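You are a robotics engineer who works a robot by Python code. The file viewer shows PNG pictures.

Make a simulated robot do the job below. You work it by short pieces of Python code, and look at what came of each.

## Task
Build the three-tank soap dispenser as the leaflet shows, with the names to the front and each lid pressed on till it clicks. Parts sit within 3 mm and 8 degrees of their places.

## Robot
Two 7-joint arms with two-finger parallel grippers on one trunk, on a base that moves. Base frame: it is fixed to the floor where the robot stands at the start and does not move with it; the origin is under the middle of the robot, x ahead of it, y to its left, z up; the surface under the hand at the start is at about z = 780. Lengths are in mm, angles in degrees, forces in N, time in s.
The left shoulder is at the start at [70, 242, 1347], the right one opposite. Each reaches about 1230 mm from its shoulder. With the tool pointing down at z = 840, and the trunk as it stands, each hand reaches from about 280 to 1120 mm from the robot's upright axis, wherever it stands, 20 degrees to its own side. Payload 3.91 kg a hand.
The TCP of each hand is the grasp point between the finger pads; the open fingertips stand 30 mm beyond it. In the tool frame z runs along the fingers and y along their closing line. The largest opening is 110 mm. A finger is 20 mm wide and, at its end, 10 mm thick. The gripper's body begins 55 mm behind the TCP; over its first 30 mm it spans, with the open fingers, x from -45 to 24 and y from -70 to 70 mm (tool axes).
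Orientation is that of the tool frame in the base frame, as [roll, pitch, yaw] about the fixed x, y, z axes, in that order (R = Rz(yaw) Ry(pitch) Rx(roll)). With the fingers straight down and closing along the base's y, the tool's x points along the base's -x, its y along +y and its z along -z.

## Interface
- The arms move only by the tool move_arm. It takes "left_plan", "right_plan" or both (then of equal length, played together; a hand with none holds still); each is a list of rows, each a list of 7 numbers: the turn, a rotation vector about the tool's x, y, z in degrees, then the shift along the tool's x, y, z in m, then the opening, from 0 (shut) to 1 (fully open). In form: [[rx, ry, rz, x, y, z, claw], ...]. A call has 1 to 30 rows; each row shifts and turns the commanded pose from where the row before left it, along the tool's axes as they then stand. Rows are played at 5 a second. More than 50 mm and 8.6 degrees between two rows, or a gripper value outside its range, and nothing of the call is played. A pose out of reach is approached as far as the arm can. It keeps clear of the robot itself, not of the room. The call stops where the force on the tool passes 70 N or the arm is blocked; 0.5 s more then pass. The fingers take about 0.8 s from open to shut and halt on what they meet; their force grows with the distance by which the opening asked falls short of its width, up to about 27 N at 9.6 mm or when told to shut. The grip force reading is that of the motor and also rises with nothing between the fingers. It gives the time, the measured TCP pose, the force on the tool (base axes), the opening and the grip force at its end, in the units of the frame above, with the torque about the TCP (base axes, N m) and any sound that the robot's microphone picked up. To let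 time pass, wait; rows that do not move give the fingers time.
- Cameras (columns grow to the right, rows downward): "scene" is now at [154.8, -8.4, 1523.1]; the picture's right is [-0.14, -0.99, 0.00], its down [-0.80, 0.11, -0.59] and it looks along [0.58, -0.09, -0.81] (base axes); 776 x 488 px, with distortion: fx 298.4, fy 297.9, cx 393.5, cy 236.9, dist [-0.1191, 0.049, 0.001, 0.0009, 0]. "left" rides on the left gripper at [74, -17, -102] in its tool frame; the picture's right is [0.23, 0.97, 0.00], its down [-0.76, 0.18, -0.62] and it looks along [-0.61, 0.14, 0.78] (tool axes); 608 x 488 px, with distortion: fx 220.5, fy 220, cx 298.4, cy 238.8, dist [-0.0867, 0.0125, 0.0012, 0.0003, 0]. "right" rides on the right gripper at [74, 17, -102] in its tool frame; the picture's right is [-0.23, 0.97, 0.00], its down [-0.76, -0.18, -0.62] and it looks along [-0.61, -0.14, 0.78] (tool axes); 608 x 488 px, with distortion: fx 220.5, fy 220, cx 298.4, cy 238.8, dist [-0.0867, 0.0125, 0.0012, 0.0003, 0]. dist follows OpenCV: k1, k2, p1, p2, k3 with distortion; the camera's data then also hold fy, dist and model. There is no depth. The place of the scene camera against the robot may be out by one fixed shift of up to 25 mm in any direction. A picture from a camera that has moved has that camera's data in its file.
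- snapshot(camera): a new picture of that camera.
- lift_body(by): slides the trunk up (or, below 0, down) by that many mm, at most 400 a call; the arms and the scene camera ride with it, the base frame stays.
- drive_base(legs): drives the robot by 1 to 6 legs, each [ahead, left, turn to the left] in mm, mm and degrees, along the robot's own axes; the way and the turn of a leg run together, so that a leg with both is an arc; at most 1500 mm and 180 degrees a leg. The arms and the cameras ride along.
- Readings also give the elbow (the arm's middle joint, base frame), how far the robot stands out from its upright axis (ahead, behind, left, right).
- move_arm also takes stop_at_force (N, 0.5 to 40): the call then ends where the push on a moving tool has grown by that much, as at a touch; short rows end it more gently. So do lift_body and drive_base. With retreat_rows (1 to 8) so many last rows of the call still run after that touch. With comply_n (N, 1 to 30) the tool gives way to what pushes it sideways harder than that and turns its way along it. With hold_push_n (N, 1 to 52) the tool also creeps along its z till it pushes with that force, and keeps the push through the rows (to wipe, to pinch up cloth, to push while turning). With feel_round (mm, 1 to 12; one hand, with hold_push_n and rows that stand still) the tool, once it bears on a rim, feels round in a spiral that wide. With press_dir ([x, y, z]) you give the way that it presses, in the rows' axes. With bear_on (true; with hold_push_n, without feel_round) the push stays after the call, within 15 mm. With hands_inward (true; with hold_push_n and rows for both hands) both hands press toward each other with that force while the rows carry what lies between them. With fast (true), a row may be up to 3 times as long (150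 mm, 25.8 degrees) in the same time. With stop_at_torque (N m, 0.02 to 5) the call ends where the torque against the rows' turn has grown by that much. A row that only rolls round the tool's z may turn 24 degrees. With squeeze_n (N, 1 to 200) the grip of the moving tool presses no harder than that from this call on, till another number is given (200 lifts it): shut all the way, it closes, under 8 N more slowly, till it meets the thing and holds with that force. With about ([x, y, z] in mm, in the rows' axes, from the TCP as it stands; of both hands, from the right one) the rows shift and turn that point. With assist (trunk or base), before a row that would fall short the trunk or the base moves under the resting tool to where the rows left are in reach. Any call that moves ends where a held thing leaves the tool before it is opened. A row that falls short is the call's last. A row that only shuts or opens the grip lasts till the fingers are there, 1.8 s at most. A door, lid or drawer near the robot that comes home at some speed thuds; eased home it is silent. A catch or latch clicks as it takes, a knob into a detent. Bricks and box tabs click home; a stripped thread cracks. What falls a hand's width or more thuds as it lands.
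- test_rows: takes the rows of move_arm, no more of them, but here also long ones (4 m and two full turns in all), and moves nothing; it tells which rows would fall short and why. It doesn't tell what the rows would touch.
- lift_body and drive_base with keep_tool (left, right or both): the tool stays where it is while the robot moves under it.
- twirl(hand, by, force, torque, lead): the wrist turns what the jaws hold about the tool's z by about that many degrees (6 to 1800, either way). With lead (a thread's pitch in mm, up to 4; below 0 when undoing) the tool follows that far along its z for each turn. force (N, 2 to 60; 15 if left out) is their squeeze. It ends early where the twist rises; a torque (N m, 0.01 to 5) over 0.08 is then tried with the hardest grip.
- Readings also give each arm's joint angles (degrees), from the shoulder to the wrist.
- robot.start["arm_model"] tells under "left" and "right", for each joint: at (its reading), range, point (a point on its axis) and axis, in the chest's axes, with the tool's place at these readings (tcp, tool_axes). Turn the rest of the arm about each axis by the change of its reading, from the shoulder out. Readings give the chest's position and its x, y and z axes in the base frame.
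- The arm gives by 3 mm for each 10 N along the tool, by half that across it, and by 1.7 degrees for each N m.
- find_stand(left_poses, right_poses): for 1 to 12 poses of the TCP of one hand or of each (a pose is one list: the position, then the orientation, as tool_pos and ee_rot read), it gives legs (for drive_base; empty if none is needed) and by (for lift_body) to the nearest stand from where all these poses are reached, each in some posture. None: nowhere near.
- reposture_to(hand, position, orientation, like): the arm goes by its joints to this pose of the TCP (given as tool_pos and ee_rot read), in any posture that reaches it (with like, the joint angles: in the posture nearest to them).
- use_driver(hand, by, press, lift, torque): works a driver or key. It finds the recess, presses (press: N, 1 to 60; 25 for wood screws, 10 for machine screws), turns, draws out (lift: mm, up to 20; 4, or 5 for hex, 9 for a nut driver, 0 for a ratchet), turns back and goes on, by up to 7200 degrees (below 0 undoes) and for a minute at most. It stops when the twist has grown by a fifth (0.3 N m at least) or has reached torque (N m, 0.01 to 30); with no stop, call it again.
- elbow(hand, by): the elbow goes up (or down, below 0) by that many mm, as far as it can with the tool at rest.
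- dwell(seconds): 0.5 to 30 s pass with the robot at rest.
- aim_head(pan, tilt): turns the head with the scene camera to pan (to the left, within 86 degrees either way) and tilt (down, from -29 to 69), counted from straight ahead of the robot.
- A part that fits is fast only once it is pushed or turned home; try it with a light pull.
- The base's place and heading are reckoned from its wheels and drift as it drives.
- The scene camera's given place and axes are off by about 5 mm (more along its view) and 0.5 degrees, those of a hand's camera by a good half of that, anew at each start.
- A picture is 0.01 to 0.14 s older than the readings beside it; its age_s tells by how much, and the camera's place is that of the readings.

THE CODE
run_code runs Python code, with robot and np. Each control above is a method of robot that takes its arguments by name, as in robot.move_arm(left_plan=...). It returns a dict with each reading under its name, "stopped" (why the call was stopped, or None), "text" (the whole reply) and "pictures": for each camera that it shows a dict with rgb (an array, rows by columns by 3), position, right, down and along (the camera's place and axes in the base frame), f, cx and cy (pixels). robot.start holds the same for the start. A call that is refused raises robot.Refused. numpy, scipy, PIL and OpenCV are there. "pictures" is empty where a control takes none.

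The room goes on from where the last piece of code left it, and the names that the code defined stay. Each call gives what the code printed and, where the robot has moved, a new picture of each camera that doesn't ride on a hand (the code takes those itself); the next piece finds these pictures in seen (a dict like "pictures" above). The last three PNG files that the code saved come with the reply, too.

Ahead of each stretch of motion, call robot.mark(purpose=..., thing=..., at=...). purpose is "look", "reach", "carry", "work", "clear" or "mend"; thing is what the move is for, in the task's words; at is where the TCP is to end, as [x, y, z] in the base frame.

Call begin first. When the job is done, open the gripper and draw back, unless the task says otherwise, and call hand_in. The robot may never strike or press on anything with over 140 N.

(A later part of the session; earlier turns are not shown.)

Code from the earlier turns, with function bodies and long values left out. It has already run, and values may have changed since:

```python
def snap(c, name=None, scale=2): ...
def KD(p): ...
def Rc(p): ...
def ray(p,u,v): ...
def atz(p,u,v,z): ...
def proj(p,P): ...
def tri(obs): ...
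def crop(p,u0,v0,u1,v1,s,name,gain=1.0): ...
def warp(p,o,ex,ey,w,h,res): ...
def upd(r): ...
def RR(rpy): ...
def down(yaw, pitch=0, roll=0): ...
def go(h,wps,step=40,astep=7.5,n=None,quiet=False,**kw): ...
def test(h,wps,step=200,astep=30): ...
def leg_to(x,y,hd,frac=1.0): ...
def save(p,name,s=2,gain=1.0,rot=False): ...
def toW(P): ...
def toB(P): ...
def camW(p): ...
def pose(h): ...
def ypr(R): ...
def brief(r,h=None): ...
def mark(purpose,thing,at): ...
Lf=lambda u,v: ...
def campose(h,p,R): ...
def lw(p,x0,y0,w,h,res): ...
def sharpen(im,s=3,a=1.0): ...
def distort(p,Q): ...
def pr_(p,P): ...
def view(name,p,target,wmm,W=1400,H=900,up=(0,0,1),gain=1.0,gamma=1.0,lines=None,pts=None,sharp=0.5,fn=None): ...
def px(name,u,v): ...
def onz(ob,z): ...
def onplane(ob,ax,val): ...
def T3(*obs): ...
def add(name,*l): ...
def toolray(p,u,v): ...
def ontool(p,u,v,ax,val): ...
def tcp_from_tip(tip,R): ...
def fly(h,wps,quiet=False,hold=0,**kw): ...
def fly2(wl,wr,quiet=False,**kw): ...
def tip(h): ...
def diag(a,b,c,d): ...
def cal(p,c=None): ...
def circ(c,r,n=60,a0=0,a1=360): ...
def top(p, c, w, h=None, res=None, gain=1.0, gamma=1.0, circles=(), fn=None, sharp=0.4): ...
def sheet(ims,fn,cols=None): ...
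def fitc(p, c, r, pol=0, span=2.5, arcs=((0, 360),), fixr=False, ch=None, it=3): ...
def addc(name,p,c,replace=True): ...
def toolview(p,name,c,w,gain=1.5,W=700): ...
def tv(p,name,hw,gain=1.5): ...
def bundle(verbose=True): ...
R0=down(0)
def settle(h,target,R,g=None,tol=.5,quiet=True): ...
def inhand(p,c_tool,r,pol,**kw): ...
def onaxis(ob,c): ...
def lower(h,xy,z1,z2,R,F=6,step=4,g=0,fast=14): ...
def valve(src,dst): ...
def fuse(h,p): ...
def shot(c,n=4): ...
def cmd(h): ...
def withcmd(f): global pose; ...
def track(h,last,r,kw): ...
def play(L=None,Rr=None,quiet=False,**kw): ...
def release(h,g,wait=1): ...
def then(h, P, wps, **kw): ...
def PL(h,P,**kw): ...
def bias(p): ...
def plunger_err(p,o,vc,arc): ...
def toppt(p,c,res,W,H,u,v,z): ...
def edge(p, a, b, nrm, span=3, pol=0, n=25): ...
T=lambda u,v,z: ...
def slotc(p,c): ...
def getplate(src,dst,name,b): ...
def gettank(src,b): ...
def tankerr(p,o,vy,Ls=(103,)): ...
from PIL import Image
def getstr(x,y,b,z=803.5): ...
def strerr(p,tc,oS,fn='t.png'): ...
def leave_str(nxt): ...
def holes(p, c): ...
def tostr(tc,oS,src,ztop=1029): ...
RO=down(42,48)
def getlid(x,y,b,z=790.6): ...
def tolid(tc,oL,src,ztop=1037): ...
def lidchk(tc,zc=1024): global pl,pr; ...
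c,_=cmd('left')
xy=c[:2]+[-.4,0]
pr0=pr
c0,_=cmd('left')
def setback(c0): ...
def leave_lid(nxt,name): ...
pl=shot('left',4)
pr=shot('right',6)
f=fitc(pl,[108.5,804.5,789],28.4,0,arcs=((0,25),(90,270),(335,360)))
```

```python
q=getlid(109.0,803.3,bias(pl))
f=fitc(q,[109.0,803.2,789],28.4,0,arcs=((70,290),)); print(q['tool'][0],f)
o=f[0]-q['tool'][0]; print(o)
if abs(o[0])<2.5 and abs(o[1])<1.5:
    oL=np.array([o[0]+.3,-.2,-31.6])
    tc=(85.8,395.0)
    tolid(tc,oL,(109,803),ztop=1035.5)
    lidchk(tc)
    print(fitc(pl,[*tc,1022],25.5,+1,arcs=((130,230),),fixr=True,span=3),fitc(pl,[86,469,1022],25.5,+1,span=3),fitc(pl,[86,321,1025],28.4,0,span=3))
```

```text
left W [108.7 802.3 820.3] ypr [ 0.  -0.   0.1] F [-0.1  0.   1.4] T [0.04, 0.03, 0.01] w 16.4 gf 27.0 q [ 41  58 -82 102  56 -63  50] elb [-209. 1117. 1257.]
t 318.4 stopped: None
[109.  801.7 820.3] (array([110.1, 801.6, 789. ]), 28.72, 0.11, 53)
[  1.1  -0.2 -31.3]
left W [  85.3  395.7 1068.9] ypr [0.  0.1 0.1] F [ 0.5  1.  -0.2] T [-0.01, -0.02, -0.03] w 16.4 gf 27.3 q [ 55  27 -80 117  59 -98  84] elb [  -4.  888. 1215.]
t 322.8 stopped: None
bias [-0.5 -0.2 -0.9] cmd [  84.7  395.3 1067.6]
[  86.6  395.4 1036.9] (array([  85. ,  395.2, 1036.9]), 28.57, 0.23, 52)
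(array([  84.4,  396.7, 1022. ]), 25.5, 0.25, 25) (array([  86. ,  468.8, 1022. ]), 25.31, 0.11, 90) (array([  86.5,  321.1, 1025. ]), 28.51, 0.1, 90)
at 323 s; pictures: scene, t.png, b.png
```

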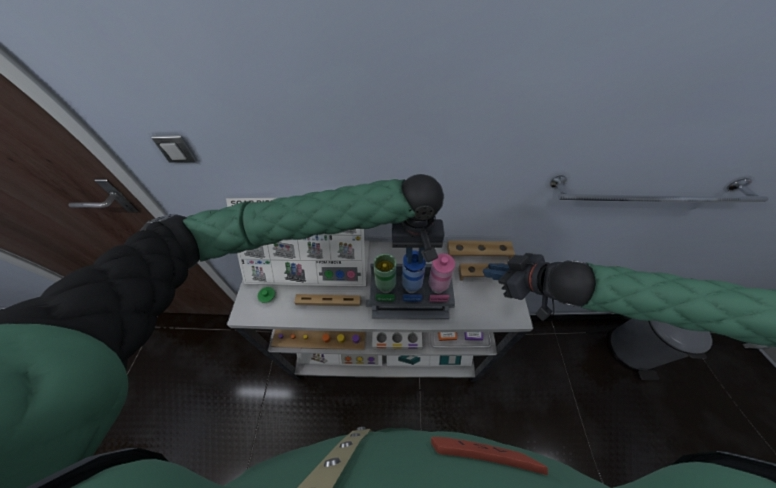

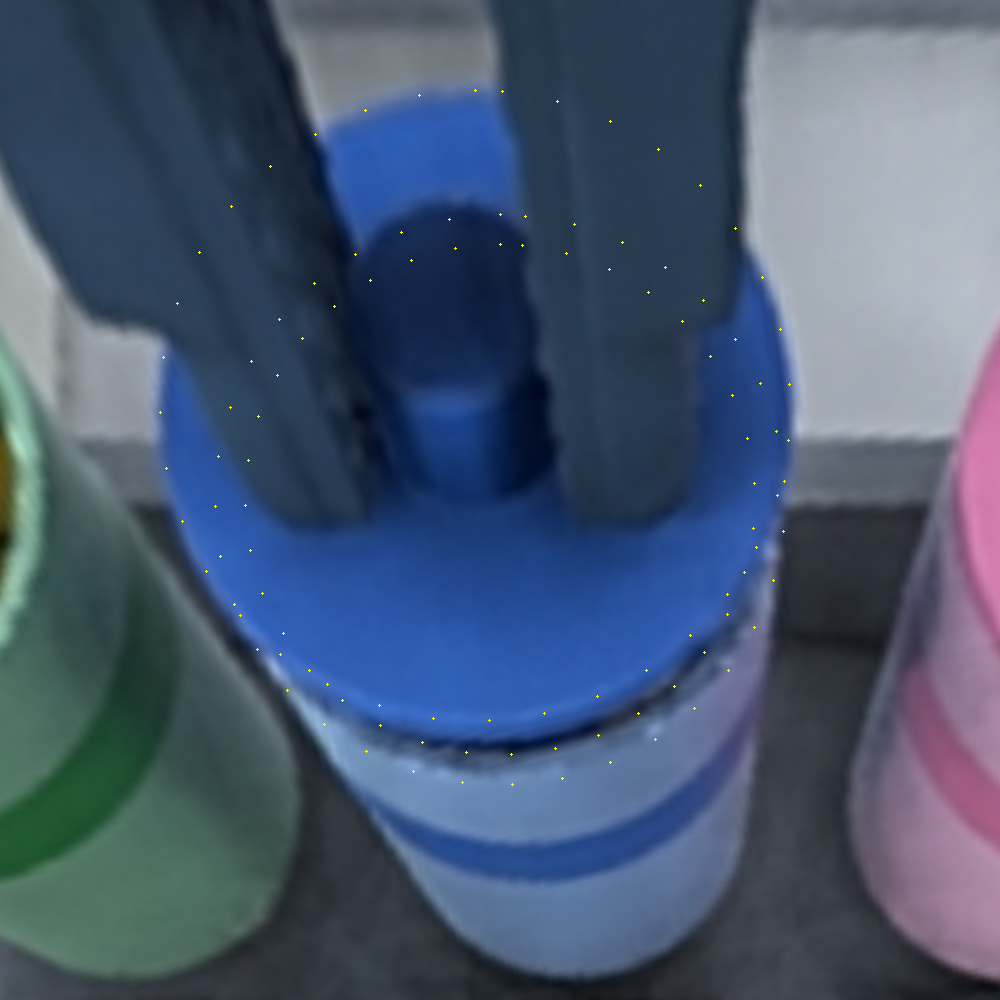

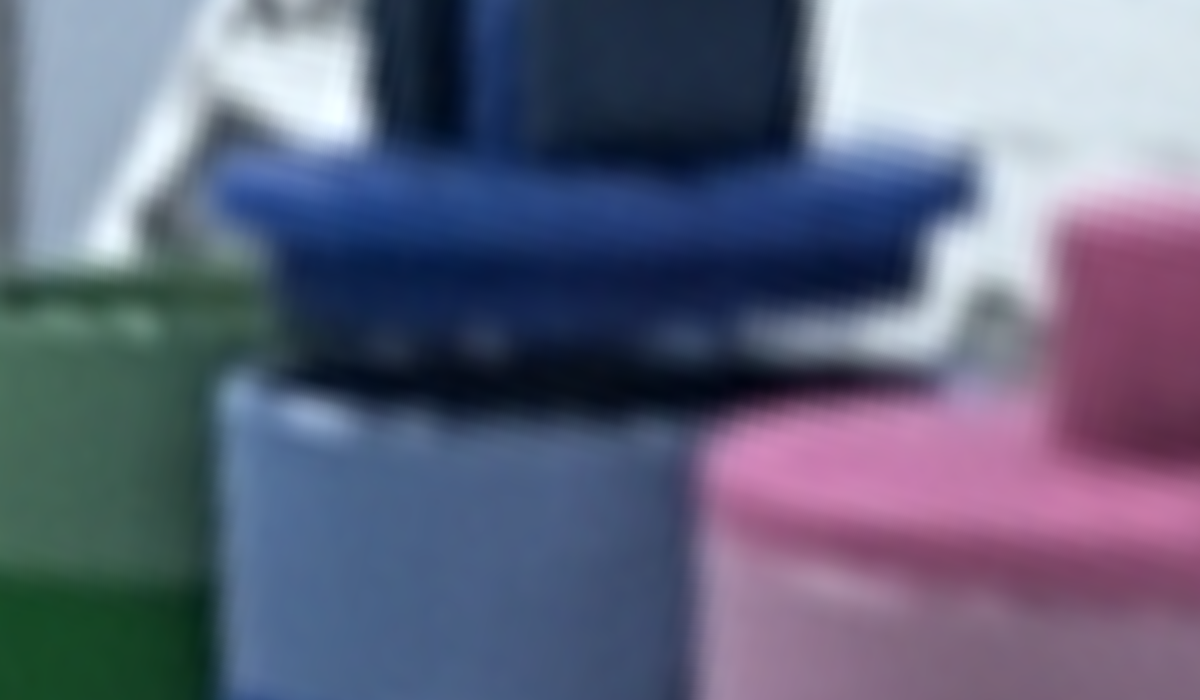

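```python
def presslid(d,name,gap):
    c,_=cmd('left'); xy=c[:2]+d
    mark('work',name,[*xy,c[2]-gap])
    return go('left',[([*xy,c[2]-3],R0,0,3),([*xy,c[2]-gap-12],R0,0,3)],stop_at_force=25)
def pull(tc):
    global c0,pr
    p0=shot('right',6); c0,_=cmd('left')
    r=go('left',[(c0+[0,0,3.5],R0,0,2)],stop_at_force=4)
    pr=shot('right',6)
    sheet([view('b',p0,[*tc,985],140,W=700,H=900,gain=1.4) and Image.open('b.png') if False else (view('b',p0,[*tc,985],140,W=700,H=900,gain=1.4),Image.open('b.png').copy())[1],(view('b',pr,[*tc,985],140,W=700,H=900,gain=1.4),Image.open('b.png').copy())[1]],'m.png')
r=presslid([.3,-.3],'blue lid',11.5)
if 'snap' in r['text'] or 'click' in r['text']: pull(tc)
else: lidchk(tc)
```

```text
left W [  86.3  393.9 1056.4] ypr [ 0.  -0.   0.1] F [0.  1.1 2.3] T [0.02, -0.01, 0.01] w 16.4 gf 26.5 q [ 55  27 -80 116  58 -97  84] elb [  -6.  892. 1212.]
t 325.3 stopped: stopped in row 9 (left hand): the force on the tool changed by as much as was asked; the commanded pose now lies on the row's line, as far along as the tool got
  > heard: snap
  > stopped in row 9 (left hand): the force on the tool changed by as much as was asked; the commanded pose now lies on the row's line, as far along as the tool got
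left W [  84.7  394.7 1058.3] ypr [ 0.  -0.   0.1] F [ 1.   0.5 -0.4] T [0.0, -0.02, -0.02] w 16.4 gf 26.6 q [ 55  27 -80 116  59 -97  84] elb [  -5.  891. 1212.]
t 326.0 stopped: None
at 326 s; pictures: scene, b.png, m.png
```

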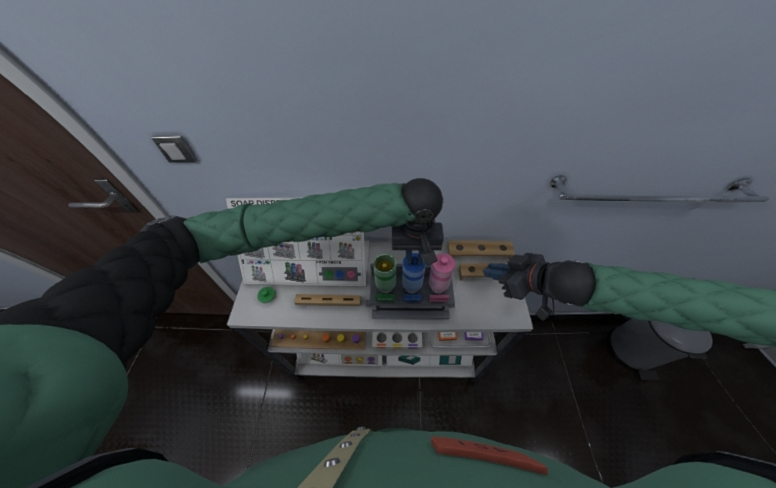

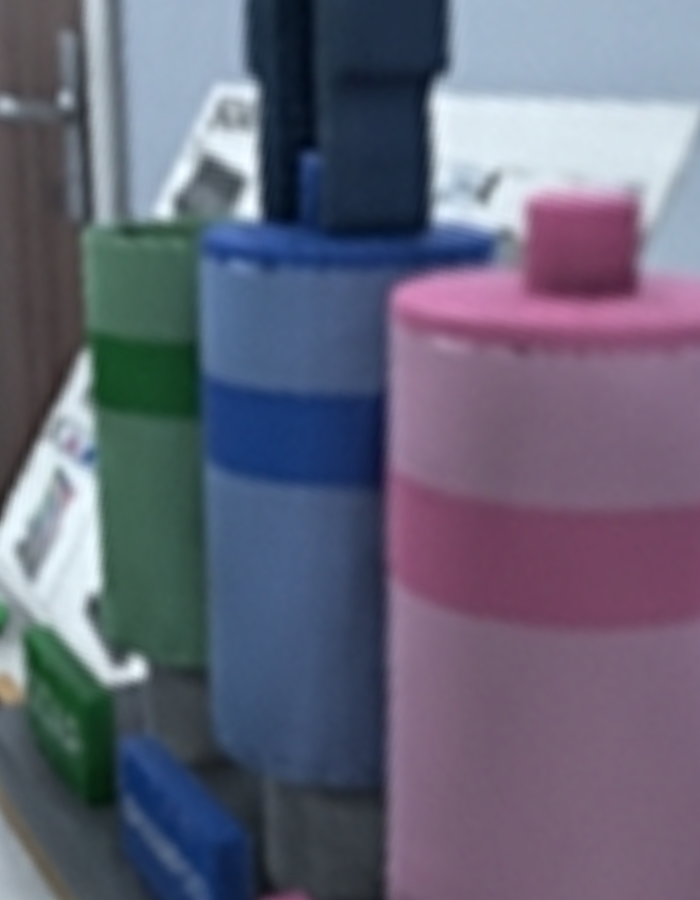

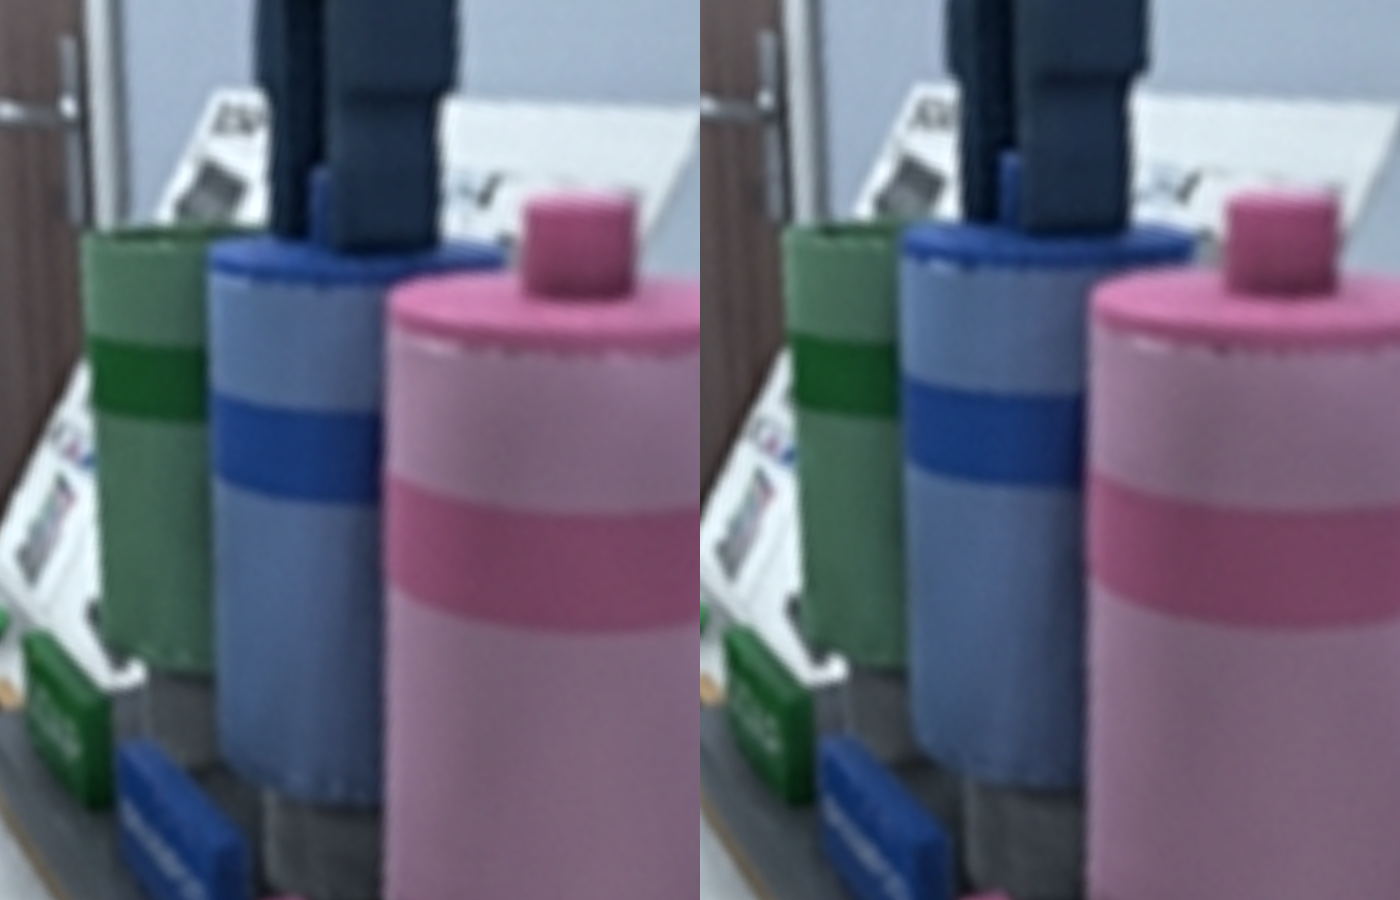

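```python
setback(c0+[.7,0,0])
leave_lid((108.9,869.0),'green lid')
pl=shot('left',4); pr=shot('right',6); print(bias(pl))
f=fitc(pl,[108.9,869.3,789],28.4,0,arcs=((0,25),(90,270),(335,360))); print(f)
top(pl,f[0],90,gain=1.2,circles=[(f[0],28.4),(f[0]+[0,0,14.5],8.5),(f[0],8.5)],fn='t.png')
view('c',pr,[*tc,985],140,W=700,H=900,gain=1.4)
```

```text
left W [  85.7  396.3 1056.7] ypr [0.  0.1 0.1] F [-0.8 -0.2  2.3] T [-0.01, 0.0, -0.02] w 16.4 gf 27.5 q [ 55  27 -80 116  58 -97  84] elb [  -5.  891. 1210.]
t 326.7 stopped: None
left W [  86.3  395.2 1083.4] ypr [ 0.  -0.1  0. ] F [-0.4  1.   0.2] T [-0.0, -0.01, 0.02] w 29.4 gf 0.2 q [ 56  27 -79 118  60 -99  85] elb [   0.  892. 1218.]
t 328.4 stopped: None
left W [108.5 868.9 849. ] ypr [-0.1 -0.1 -0.3] F [-1.1 -0.1  0.6] T [-0.01, 0.02, 0.0] w 32.4 gf 0.0 q [ 42  64 -80 102  60 -62  44] elb [-236. 1147. 1294.]
t 332.9 stopped: None
[0.1 0.5 2.2]
(array([109.3, 869.4, 789. ]), 28.86, 0.1, 59)
at 333 s; pictures: scene, t.png, c.png
```

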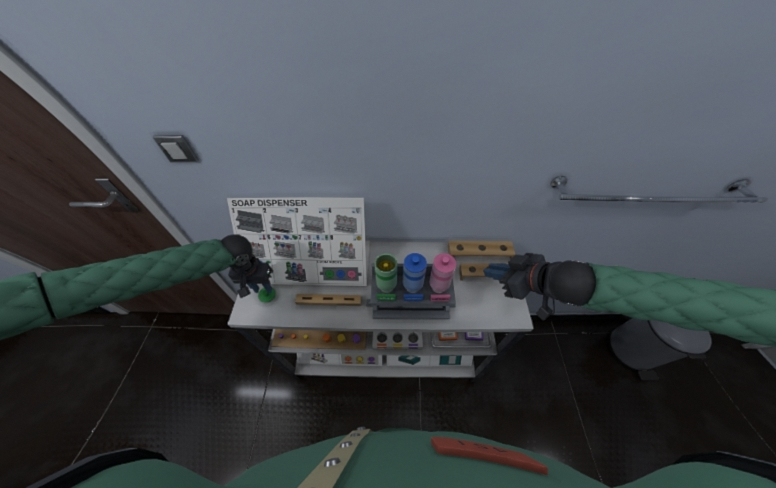

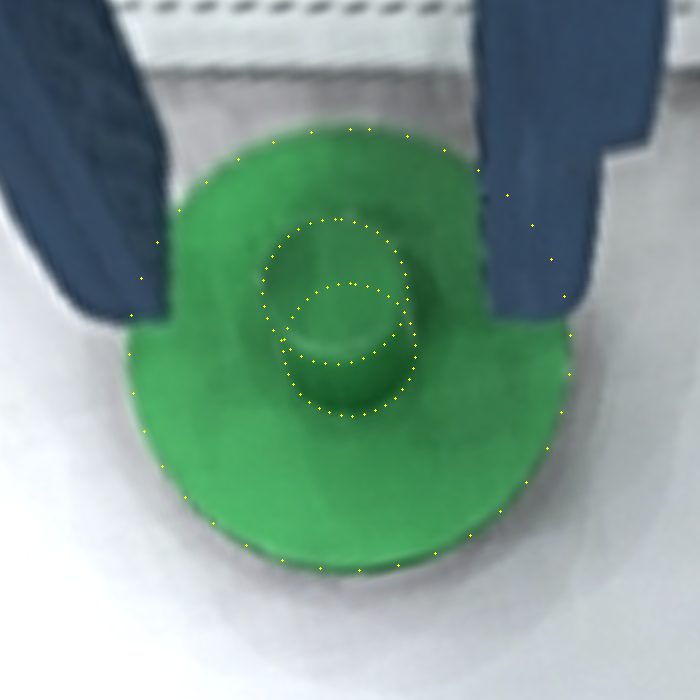

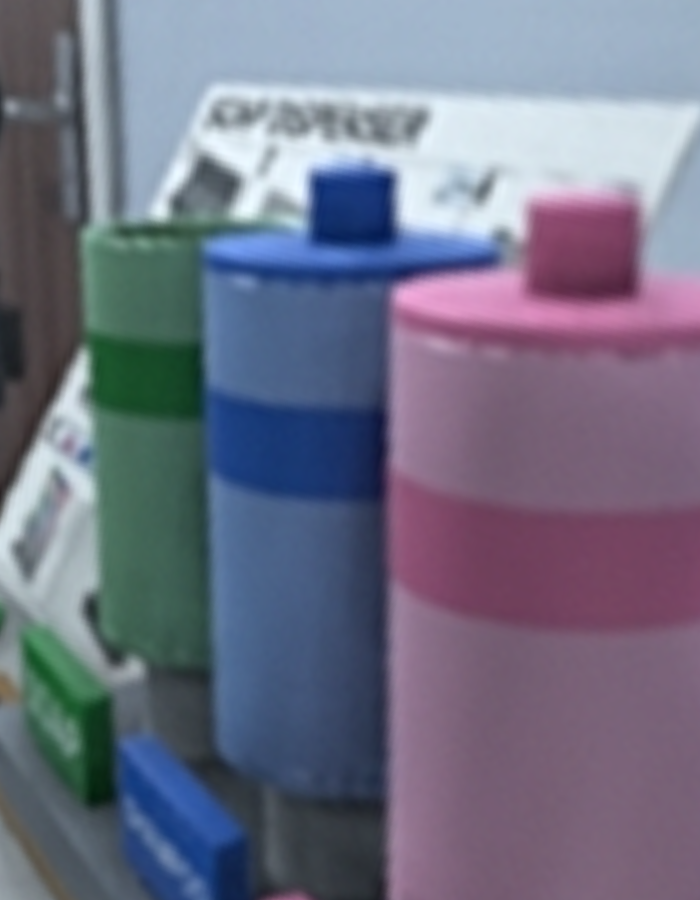

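```python
q=getlid(109.1,869.5,bias(pl),z=791.0)
f=fitc(q,[109.2,869.4,789],28.4,0,arcs=((70,290),)); print(q['tool'][0],f)
o=f[0]-q['tool'][0]; print(o)
if abs(o[0])<2.5 and abs(o[1])<1.5:
    oL=np.array([o[0]+.3,-.2,-31.8])
    tc=(86.0,469.8)
    tolid(tc,oL,(109,869),ztop=1035.5)
    lidchk(tc)
    print(fitc(pl,[*tc,1022],25.5,+1,arcs=((130,230),),fixr=True,span=3),fitc(pl,[86,396,1025],28.4,0,span=3),fitc(pl,[86,321,1025],28.4,0,span=3))
```

```text
left W [109.4 869.2 820.7] ypr [-0.1 -0.3 -0.3] F [ 0.5 -0.5  1. ] T [0.06, -0.03, 0.02] w 16.3 gf 27.0 q [ 40  62 -80  99  59 -60  43] elb [-230. 1136. 1279.]
t 334.7 stopped: None
[108.8 869.1 820.7] (array([109. , 868.5, 789. ]), 28.63, 0.12, 54)
[  0.1  -0.6 -31.7]
left W [  84.2  470.8 1066.3] ypr [-0.1  0.1 -0. ] F [-0.3  0.  -0.7] T [-0.01, -0.02, -0.01] w 16.3 gf 26.7 q [ 54  35 -78 121  60 -96  81] elb [ -37.  961. 1228.]
t 339.0 stopped: None
bias [ 1.1 -0.1  0.4] cmd [  85.2  470.3 1067. ]
[  84.5  470.2 1034.8] (array([  83. ,  470.2, 1034.8]), 28.71, 0.34, 53)
(array([  83.6,  470.9, 1022. ]), 25.5, 0.18, 25) (array([  86.7,  396.7, 1025. ]), 28.64, 0.14, 90) (array([  86.5,  321.9, 1025. ]), 28.68, 0.11, 90)
at 339 s; pictures: scene, t.png, b.png
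```

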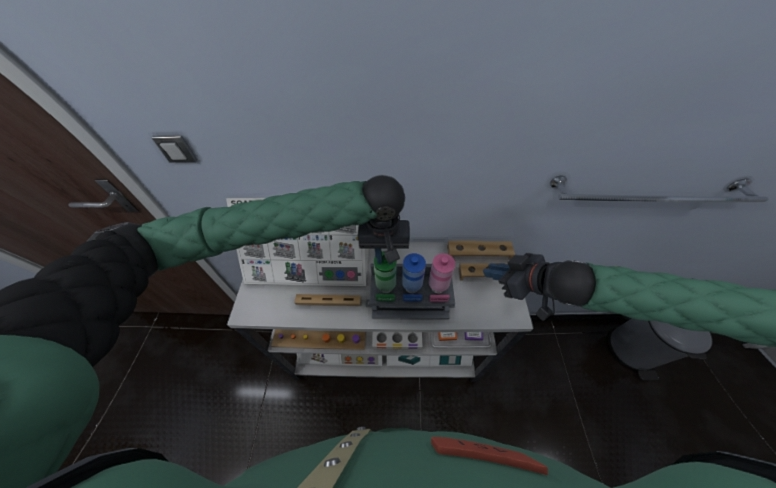

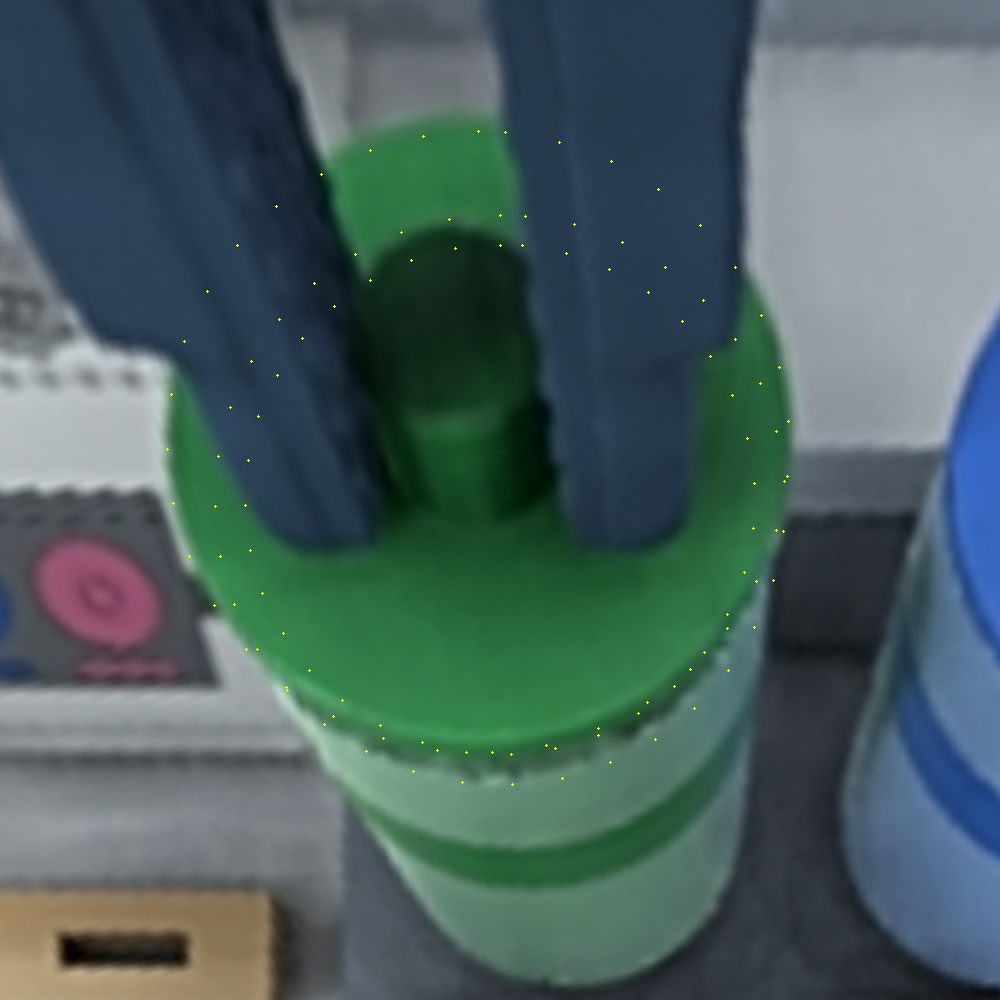

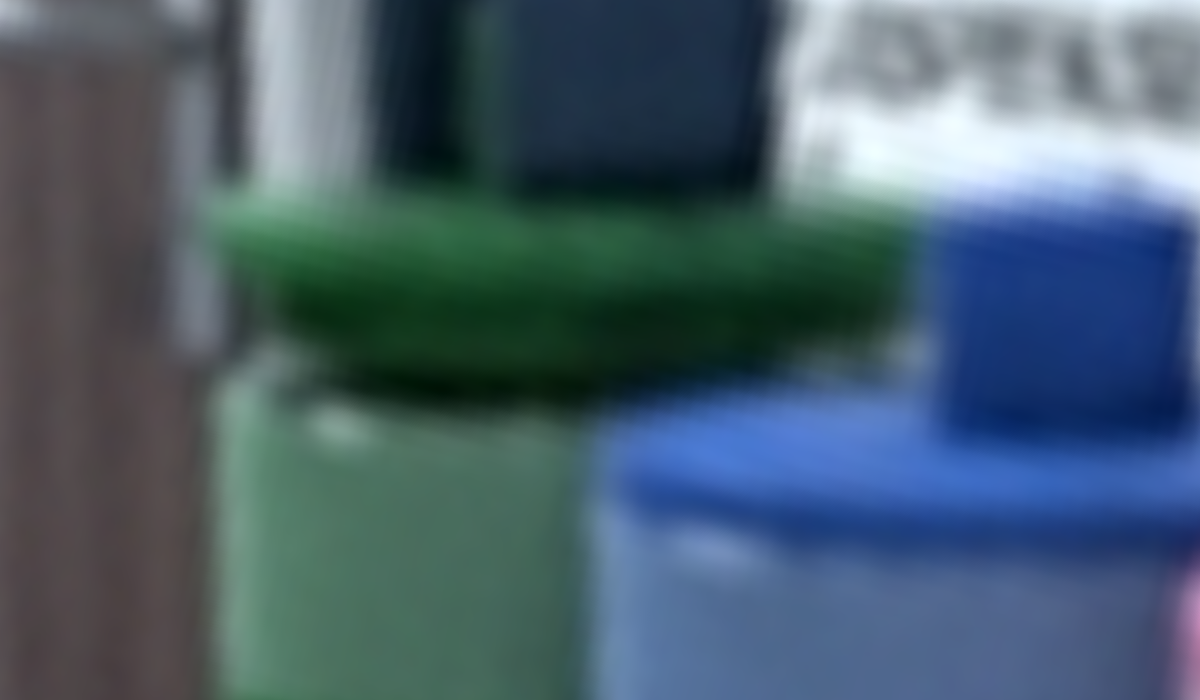

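```python
r=presslid([.9,-.1],'green lid',10.5)
if 'snap' in r['text'] or 'click' in r['text']: pull(tc)
else: lidchk(tc)
```

```text
left W [  86.4  468.3 1056. ] ypr [-0.1 -0.   0. ] F [-0.  -0.1  0.8] T [-0.02, -0.08, -0.02] w 16.3 gf 26.9 q [ 54  35 -79 120  59 -95  80] elb [ -36.  958. 1229.]
t 341.5 stopped: stopped in row 9 (left hand): the force on the tool changed by as much as was asked; the commanded pose now lies on the row's line, as far along as the tool got
  > heard: snap
  > stopped in row 9 (left hand): the force on the tool changed by as much as was asked; the commanded pose now lies on the row's line, as far along as the tool got
left W [  85.1  469.5 1059.7] ypr [-0.1  0.1 -0. ] F [ 0.5 -0.   0.1] T [0.01, 0.02, -0.03] w 16.3 gf 26.8 q [ 54  35 -79 120  59 -95  80] elb [ -37.  959. 1230.]
t 342.4 stopped: None
at 342 s; pictures: scene, b.png, m.png
```

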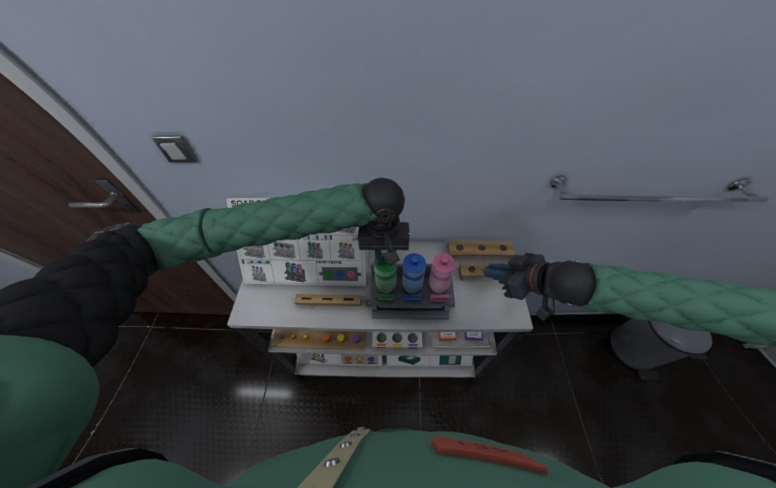

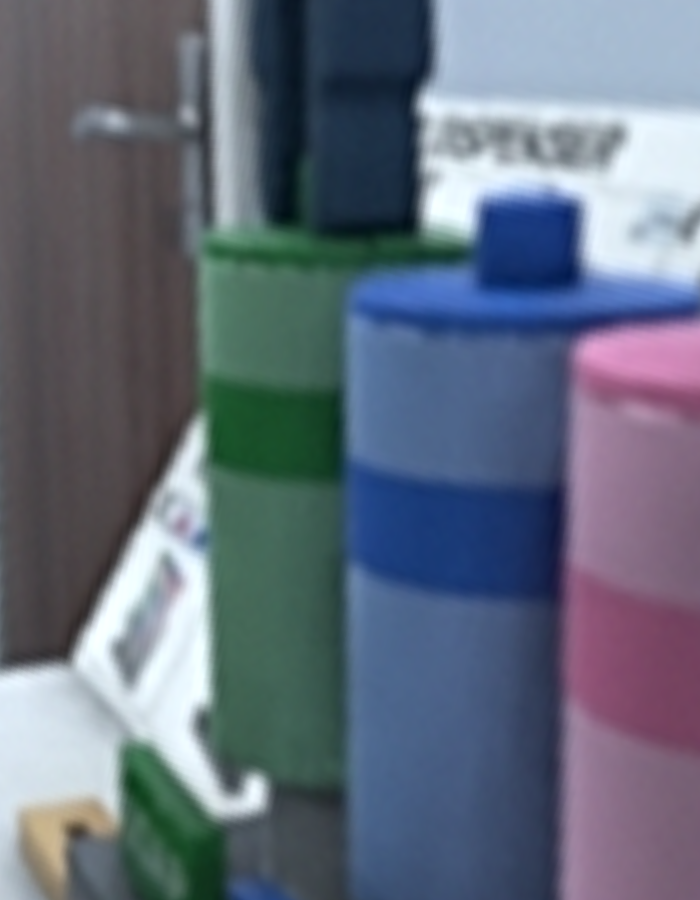

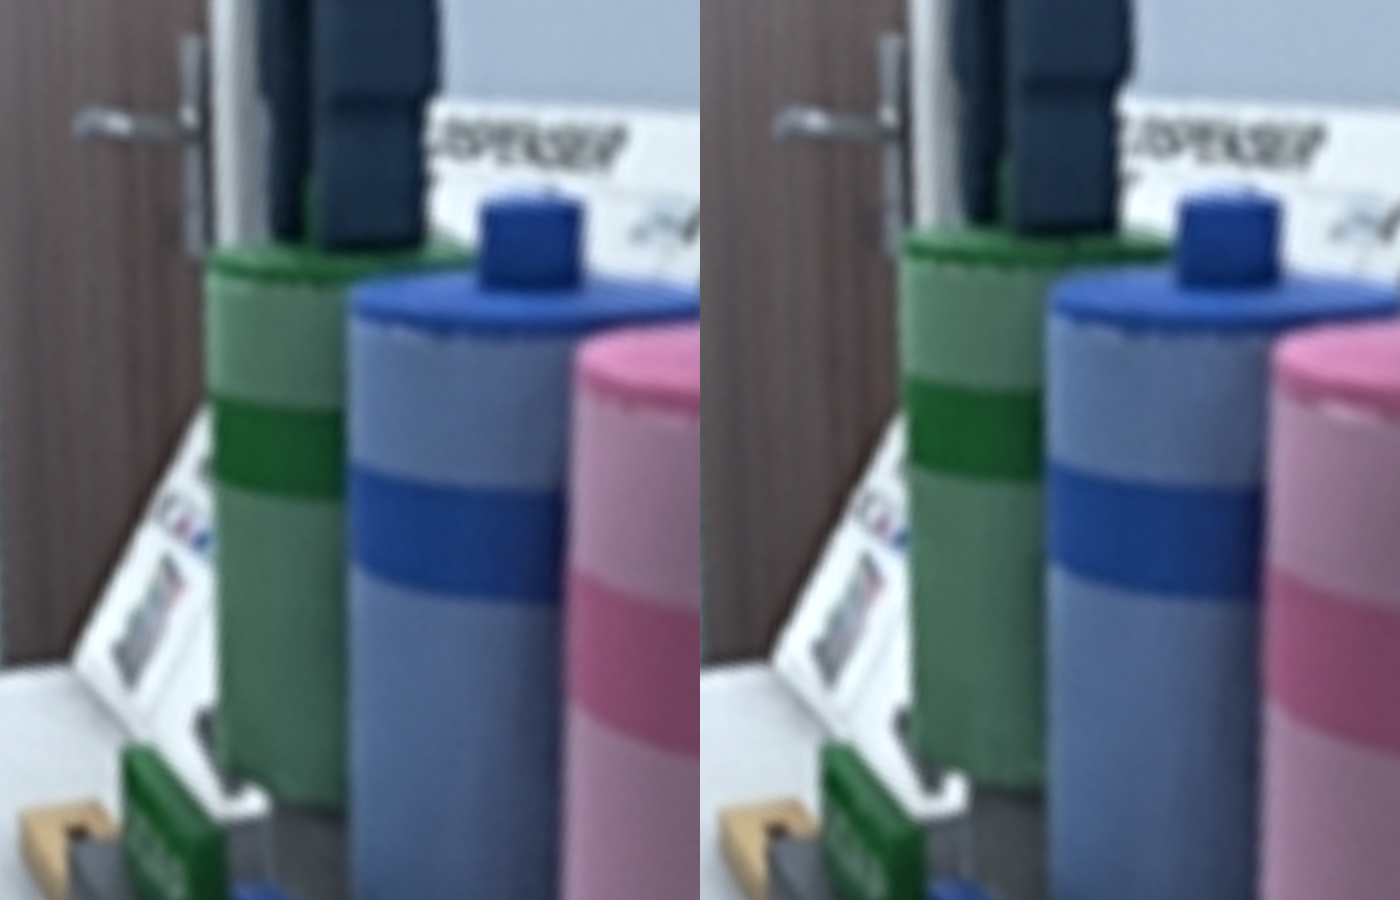

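```python
setback(c0+[.5,.3,0])
leave_lid(None,'')
pt=shot('left',5); pr1=shot('right',6)
RF=down(-40,45); endL=[-75,525,1062]; endR=[-35,135,1050]
test('left',[([20,500,1092],down(-18,20),.6),(endL,RF,.9)]); test('right',[(endR,RO,.9)])
sheet([top(pt,[86,396,1025],260,h=130,res=.2,gain=1.1,circles=[([86,yy,1025],28.4) for yy in (321,396,471)])],'t.png')
view('c',pr1,[87,380,960],260,W=1000,H=1000,gain=1.4)
```

```text
left W [  87.   471.  1056.3] ypr [-0.1 -0.   0. ] F [-0.4  0.5  3.4] T [0.01, 0.03, -0.01] w 16.3 gf 26.8 q [ 54  35 -79 120  59 -95  80] elb [ -38.  957. 1228.]
t 343.2 stopped: None
left W [  87.   471.2 1082.5] ypr [ 0.  -0.   0.1] F [-0.1 -0.1  0.2] T [-0.01, 0.02, -0.01] w 29.3 gf 0.1 q [ 55  35 -78 121  61 -97  81] elb [ -29.  961. 1235.]
t 344.9 stopped: None
left hand would fall short: row 3 (row 3: joint 4 at its end (1 is at the shoulder); short by 32.0 mm and 10.0 degrees; the last pose is in reach with the trunk moved by -650.0 mm; with assist the robot looks for a place from which the rows are in reach)
every row is in reach
at 345 s; pictures: scene, t.png, c.png
```

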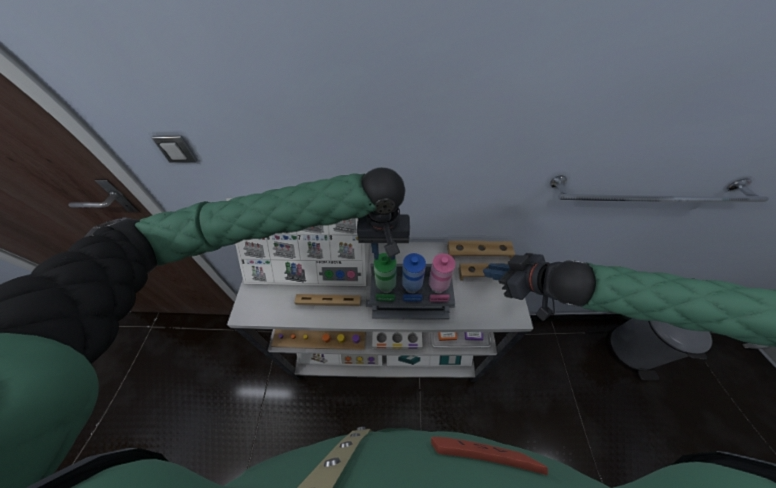

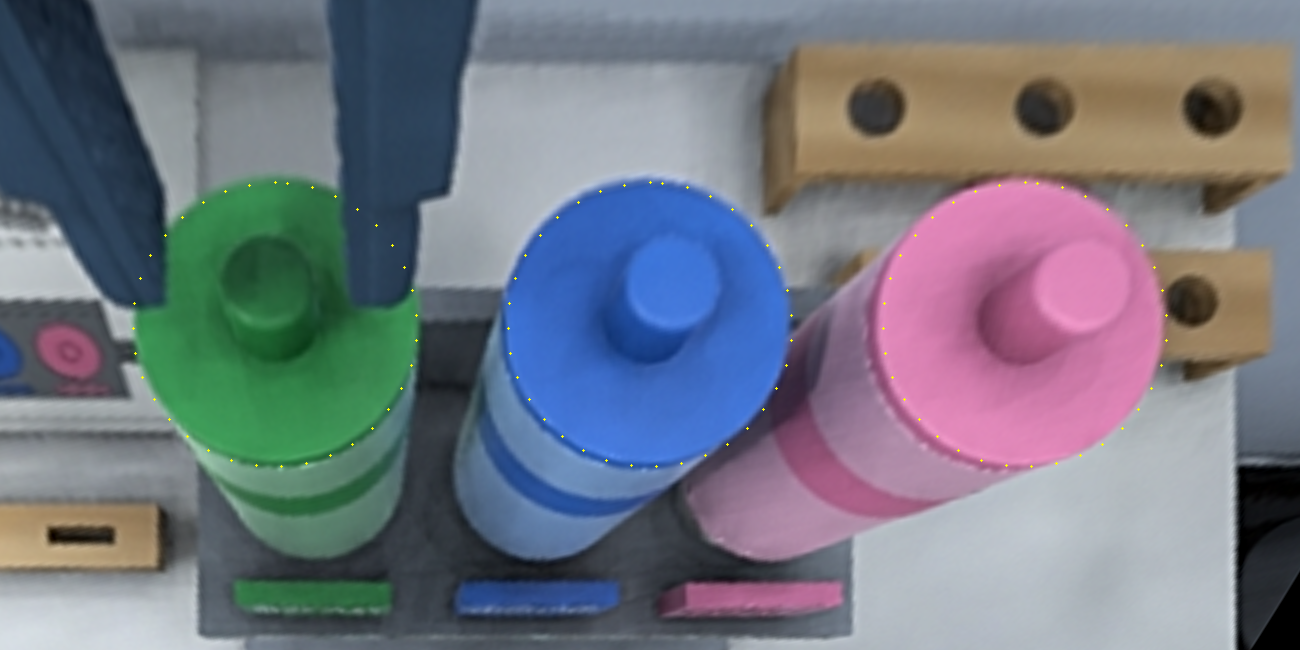

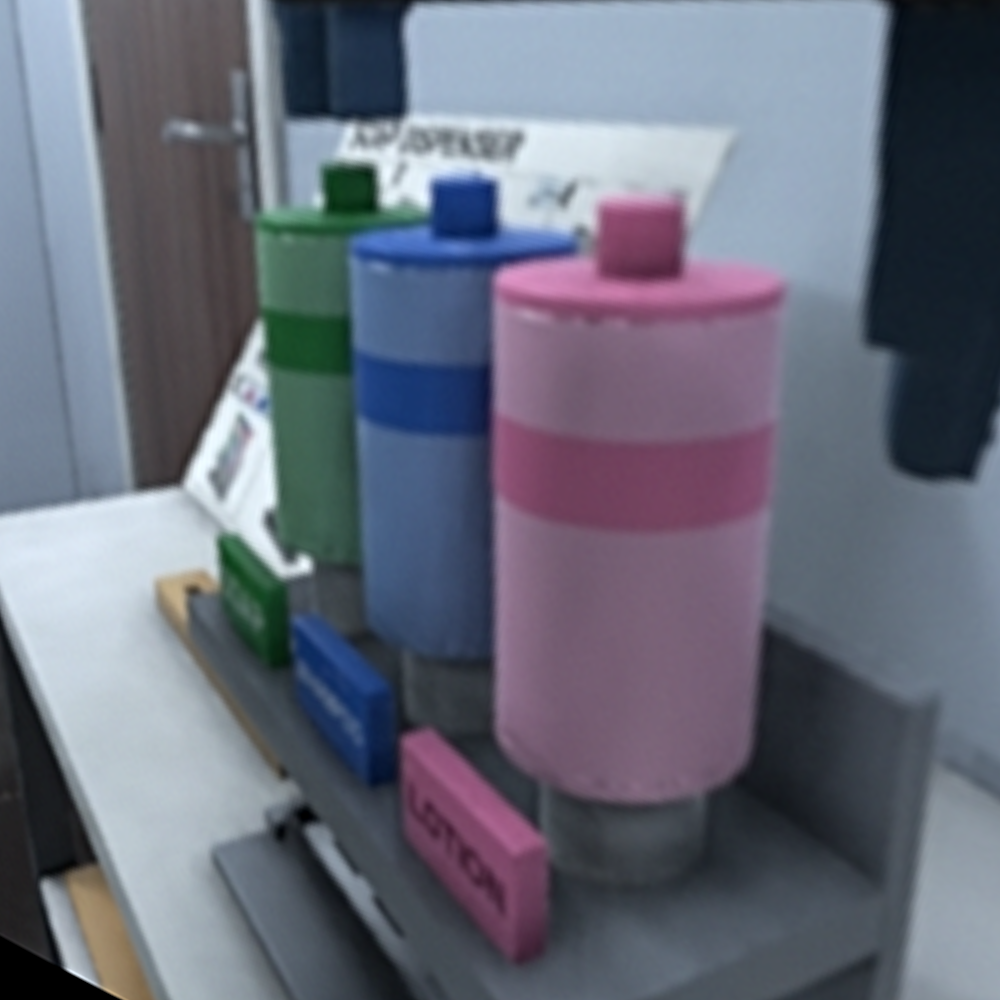

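```python
import io,contextlib
best=None
for endL,RF in (([-30,585,1070],down(-45,32)),([-20,600,1075],down(-45,25)),([0,610,1080],down(-40,18))):
    b=io.StringIO()
    with contextlib.redirect_stdout(b): test('left',[([45,520,1092],down(-18,12),.6),(endL,RF,.9)])
    print(endL,b.getvalue())
    if 'every row' in b.getvalue(): best=(endL,RF); break
if best:
    mark('clear','soap dispenser',best[0])
    fly2([([45,520,1092],down(-18,12),.55),(best[0],best[1],.9)],[([-20,140,1050],RO,.9)],blend=30)
    pl=shot('left',5); pr=shot('right',5); ps=shot('scene',4)
    view('a',pl,[70,396,910],380,W=1100,H=1000,gain=1.15)
    view('b',pr,[70,396,910],380,W=1100,H=1000,gain=1.4)
    view('c',pl,[210,740,880],460,W=1400,H=1000,gain=1.0)
```

```text
[-30, 585, 1070] every row is in reach

left W [ -31.3  584.9 1070.5] ypr [-44.7  32.   -0.3] F [-0.8 -0.3 -0.1] T [0.02, 0.01, 0.01] w 99.3 gf 0.1 q [ 48  63 -88 143  28 -59  44] elb [-211. 1143. 1308.]
right W [ -20.9  139.8 1049.8] ypr [41.6 47.8  0.6] F [-0.4  0.1  0. ] T [0.0, -0.02, -0.02] w 99.2 gf 0.1 q [ 31  83 -79 138   6 -25  54] elb [-345. -343. 1411.]
t 347.5 stopped: None
at 348 s; pictures: scene, a.png, b.png, c.png
```

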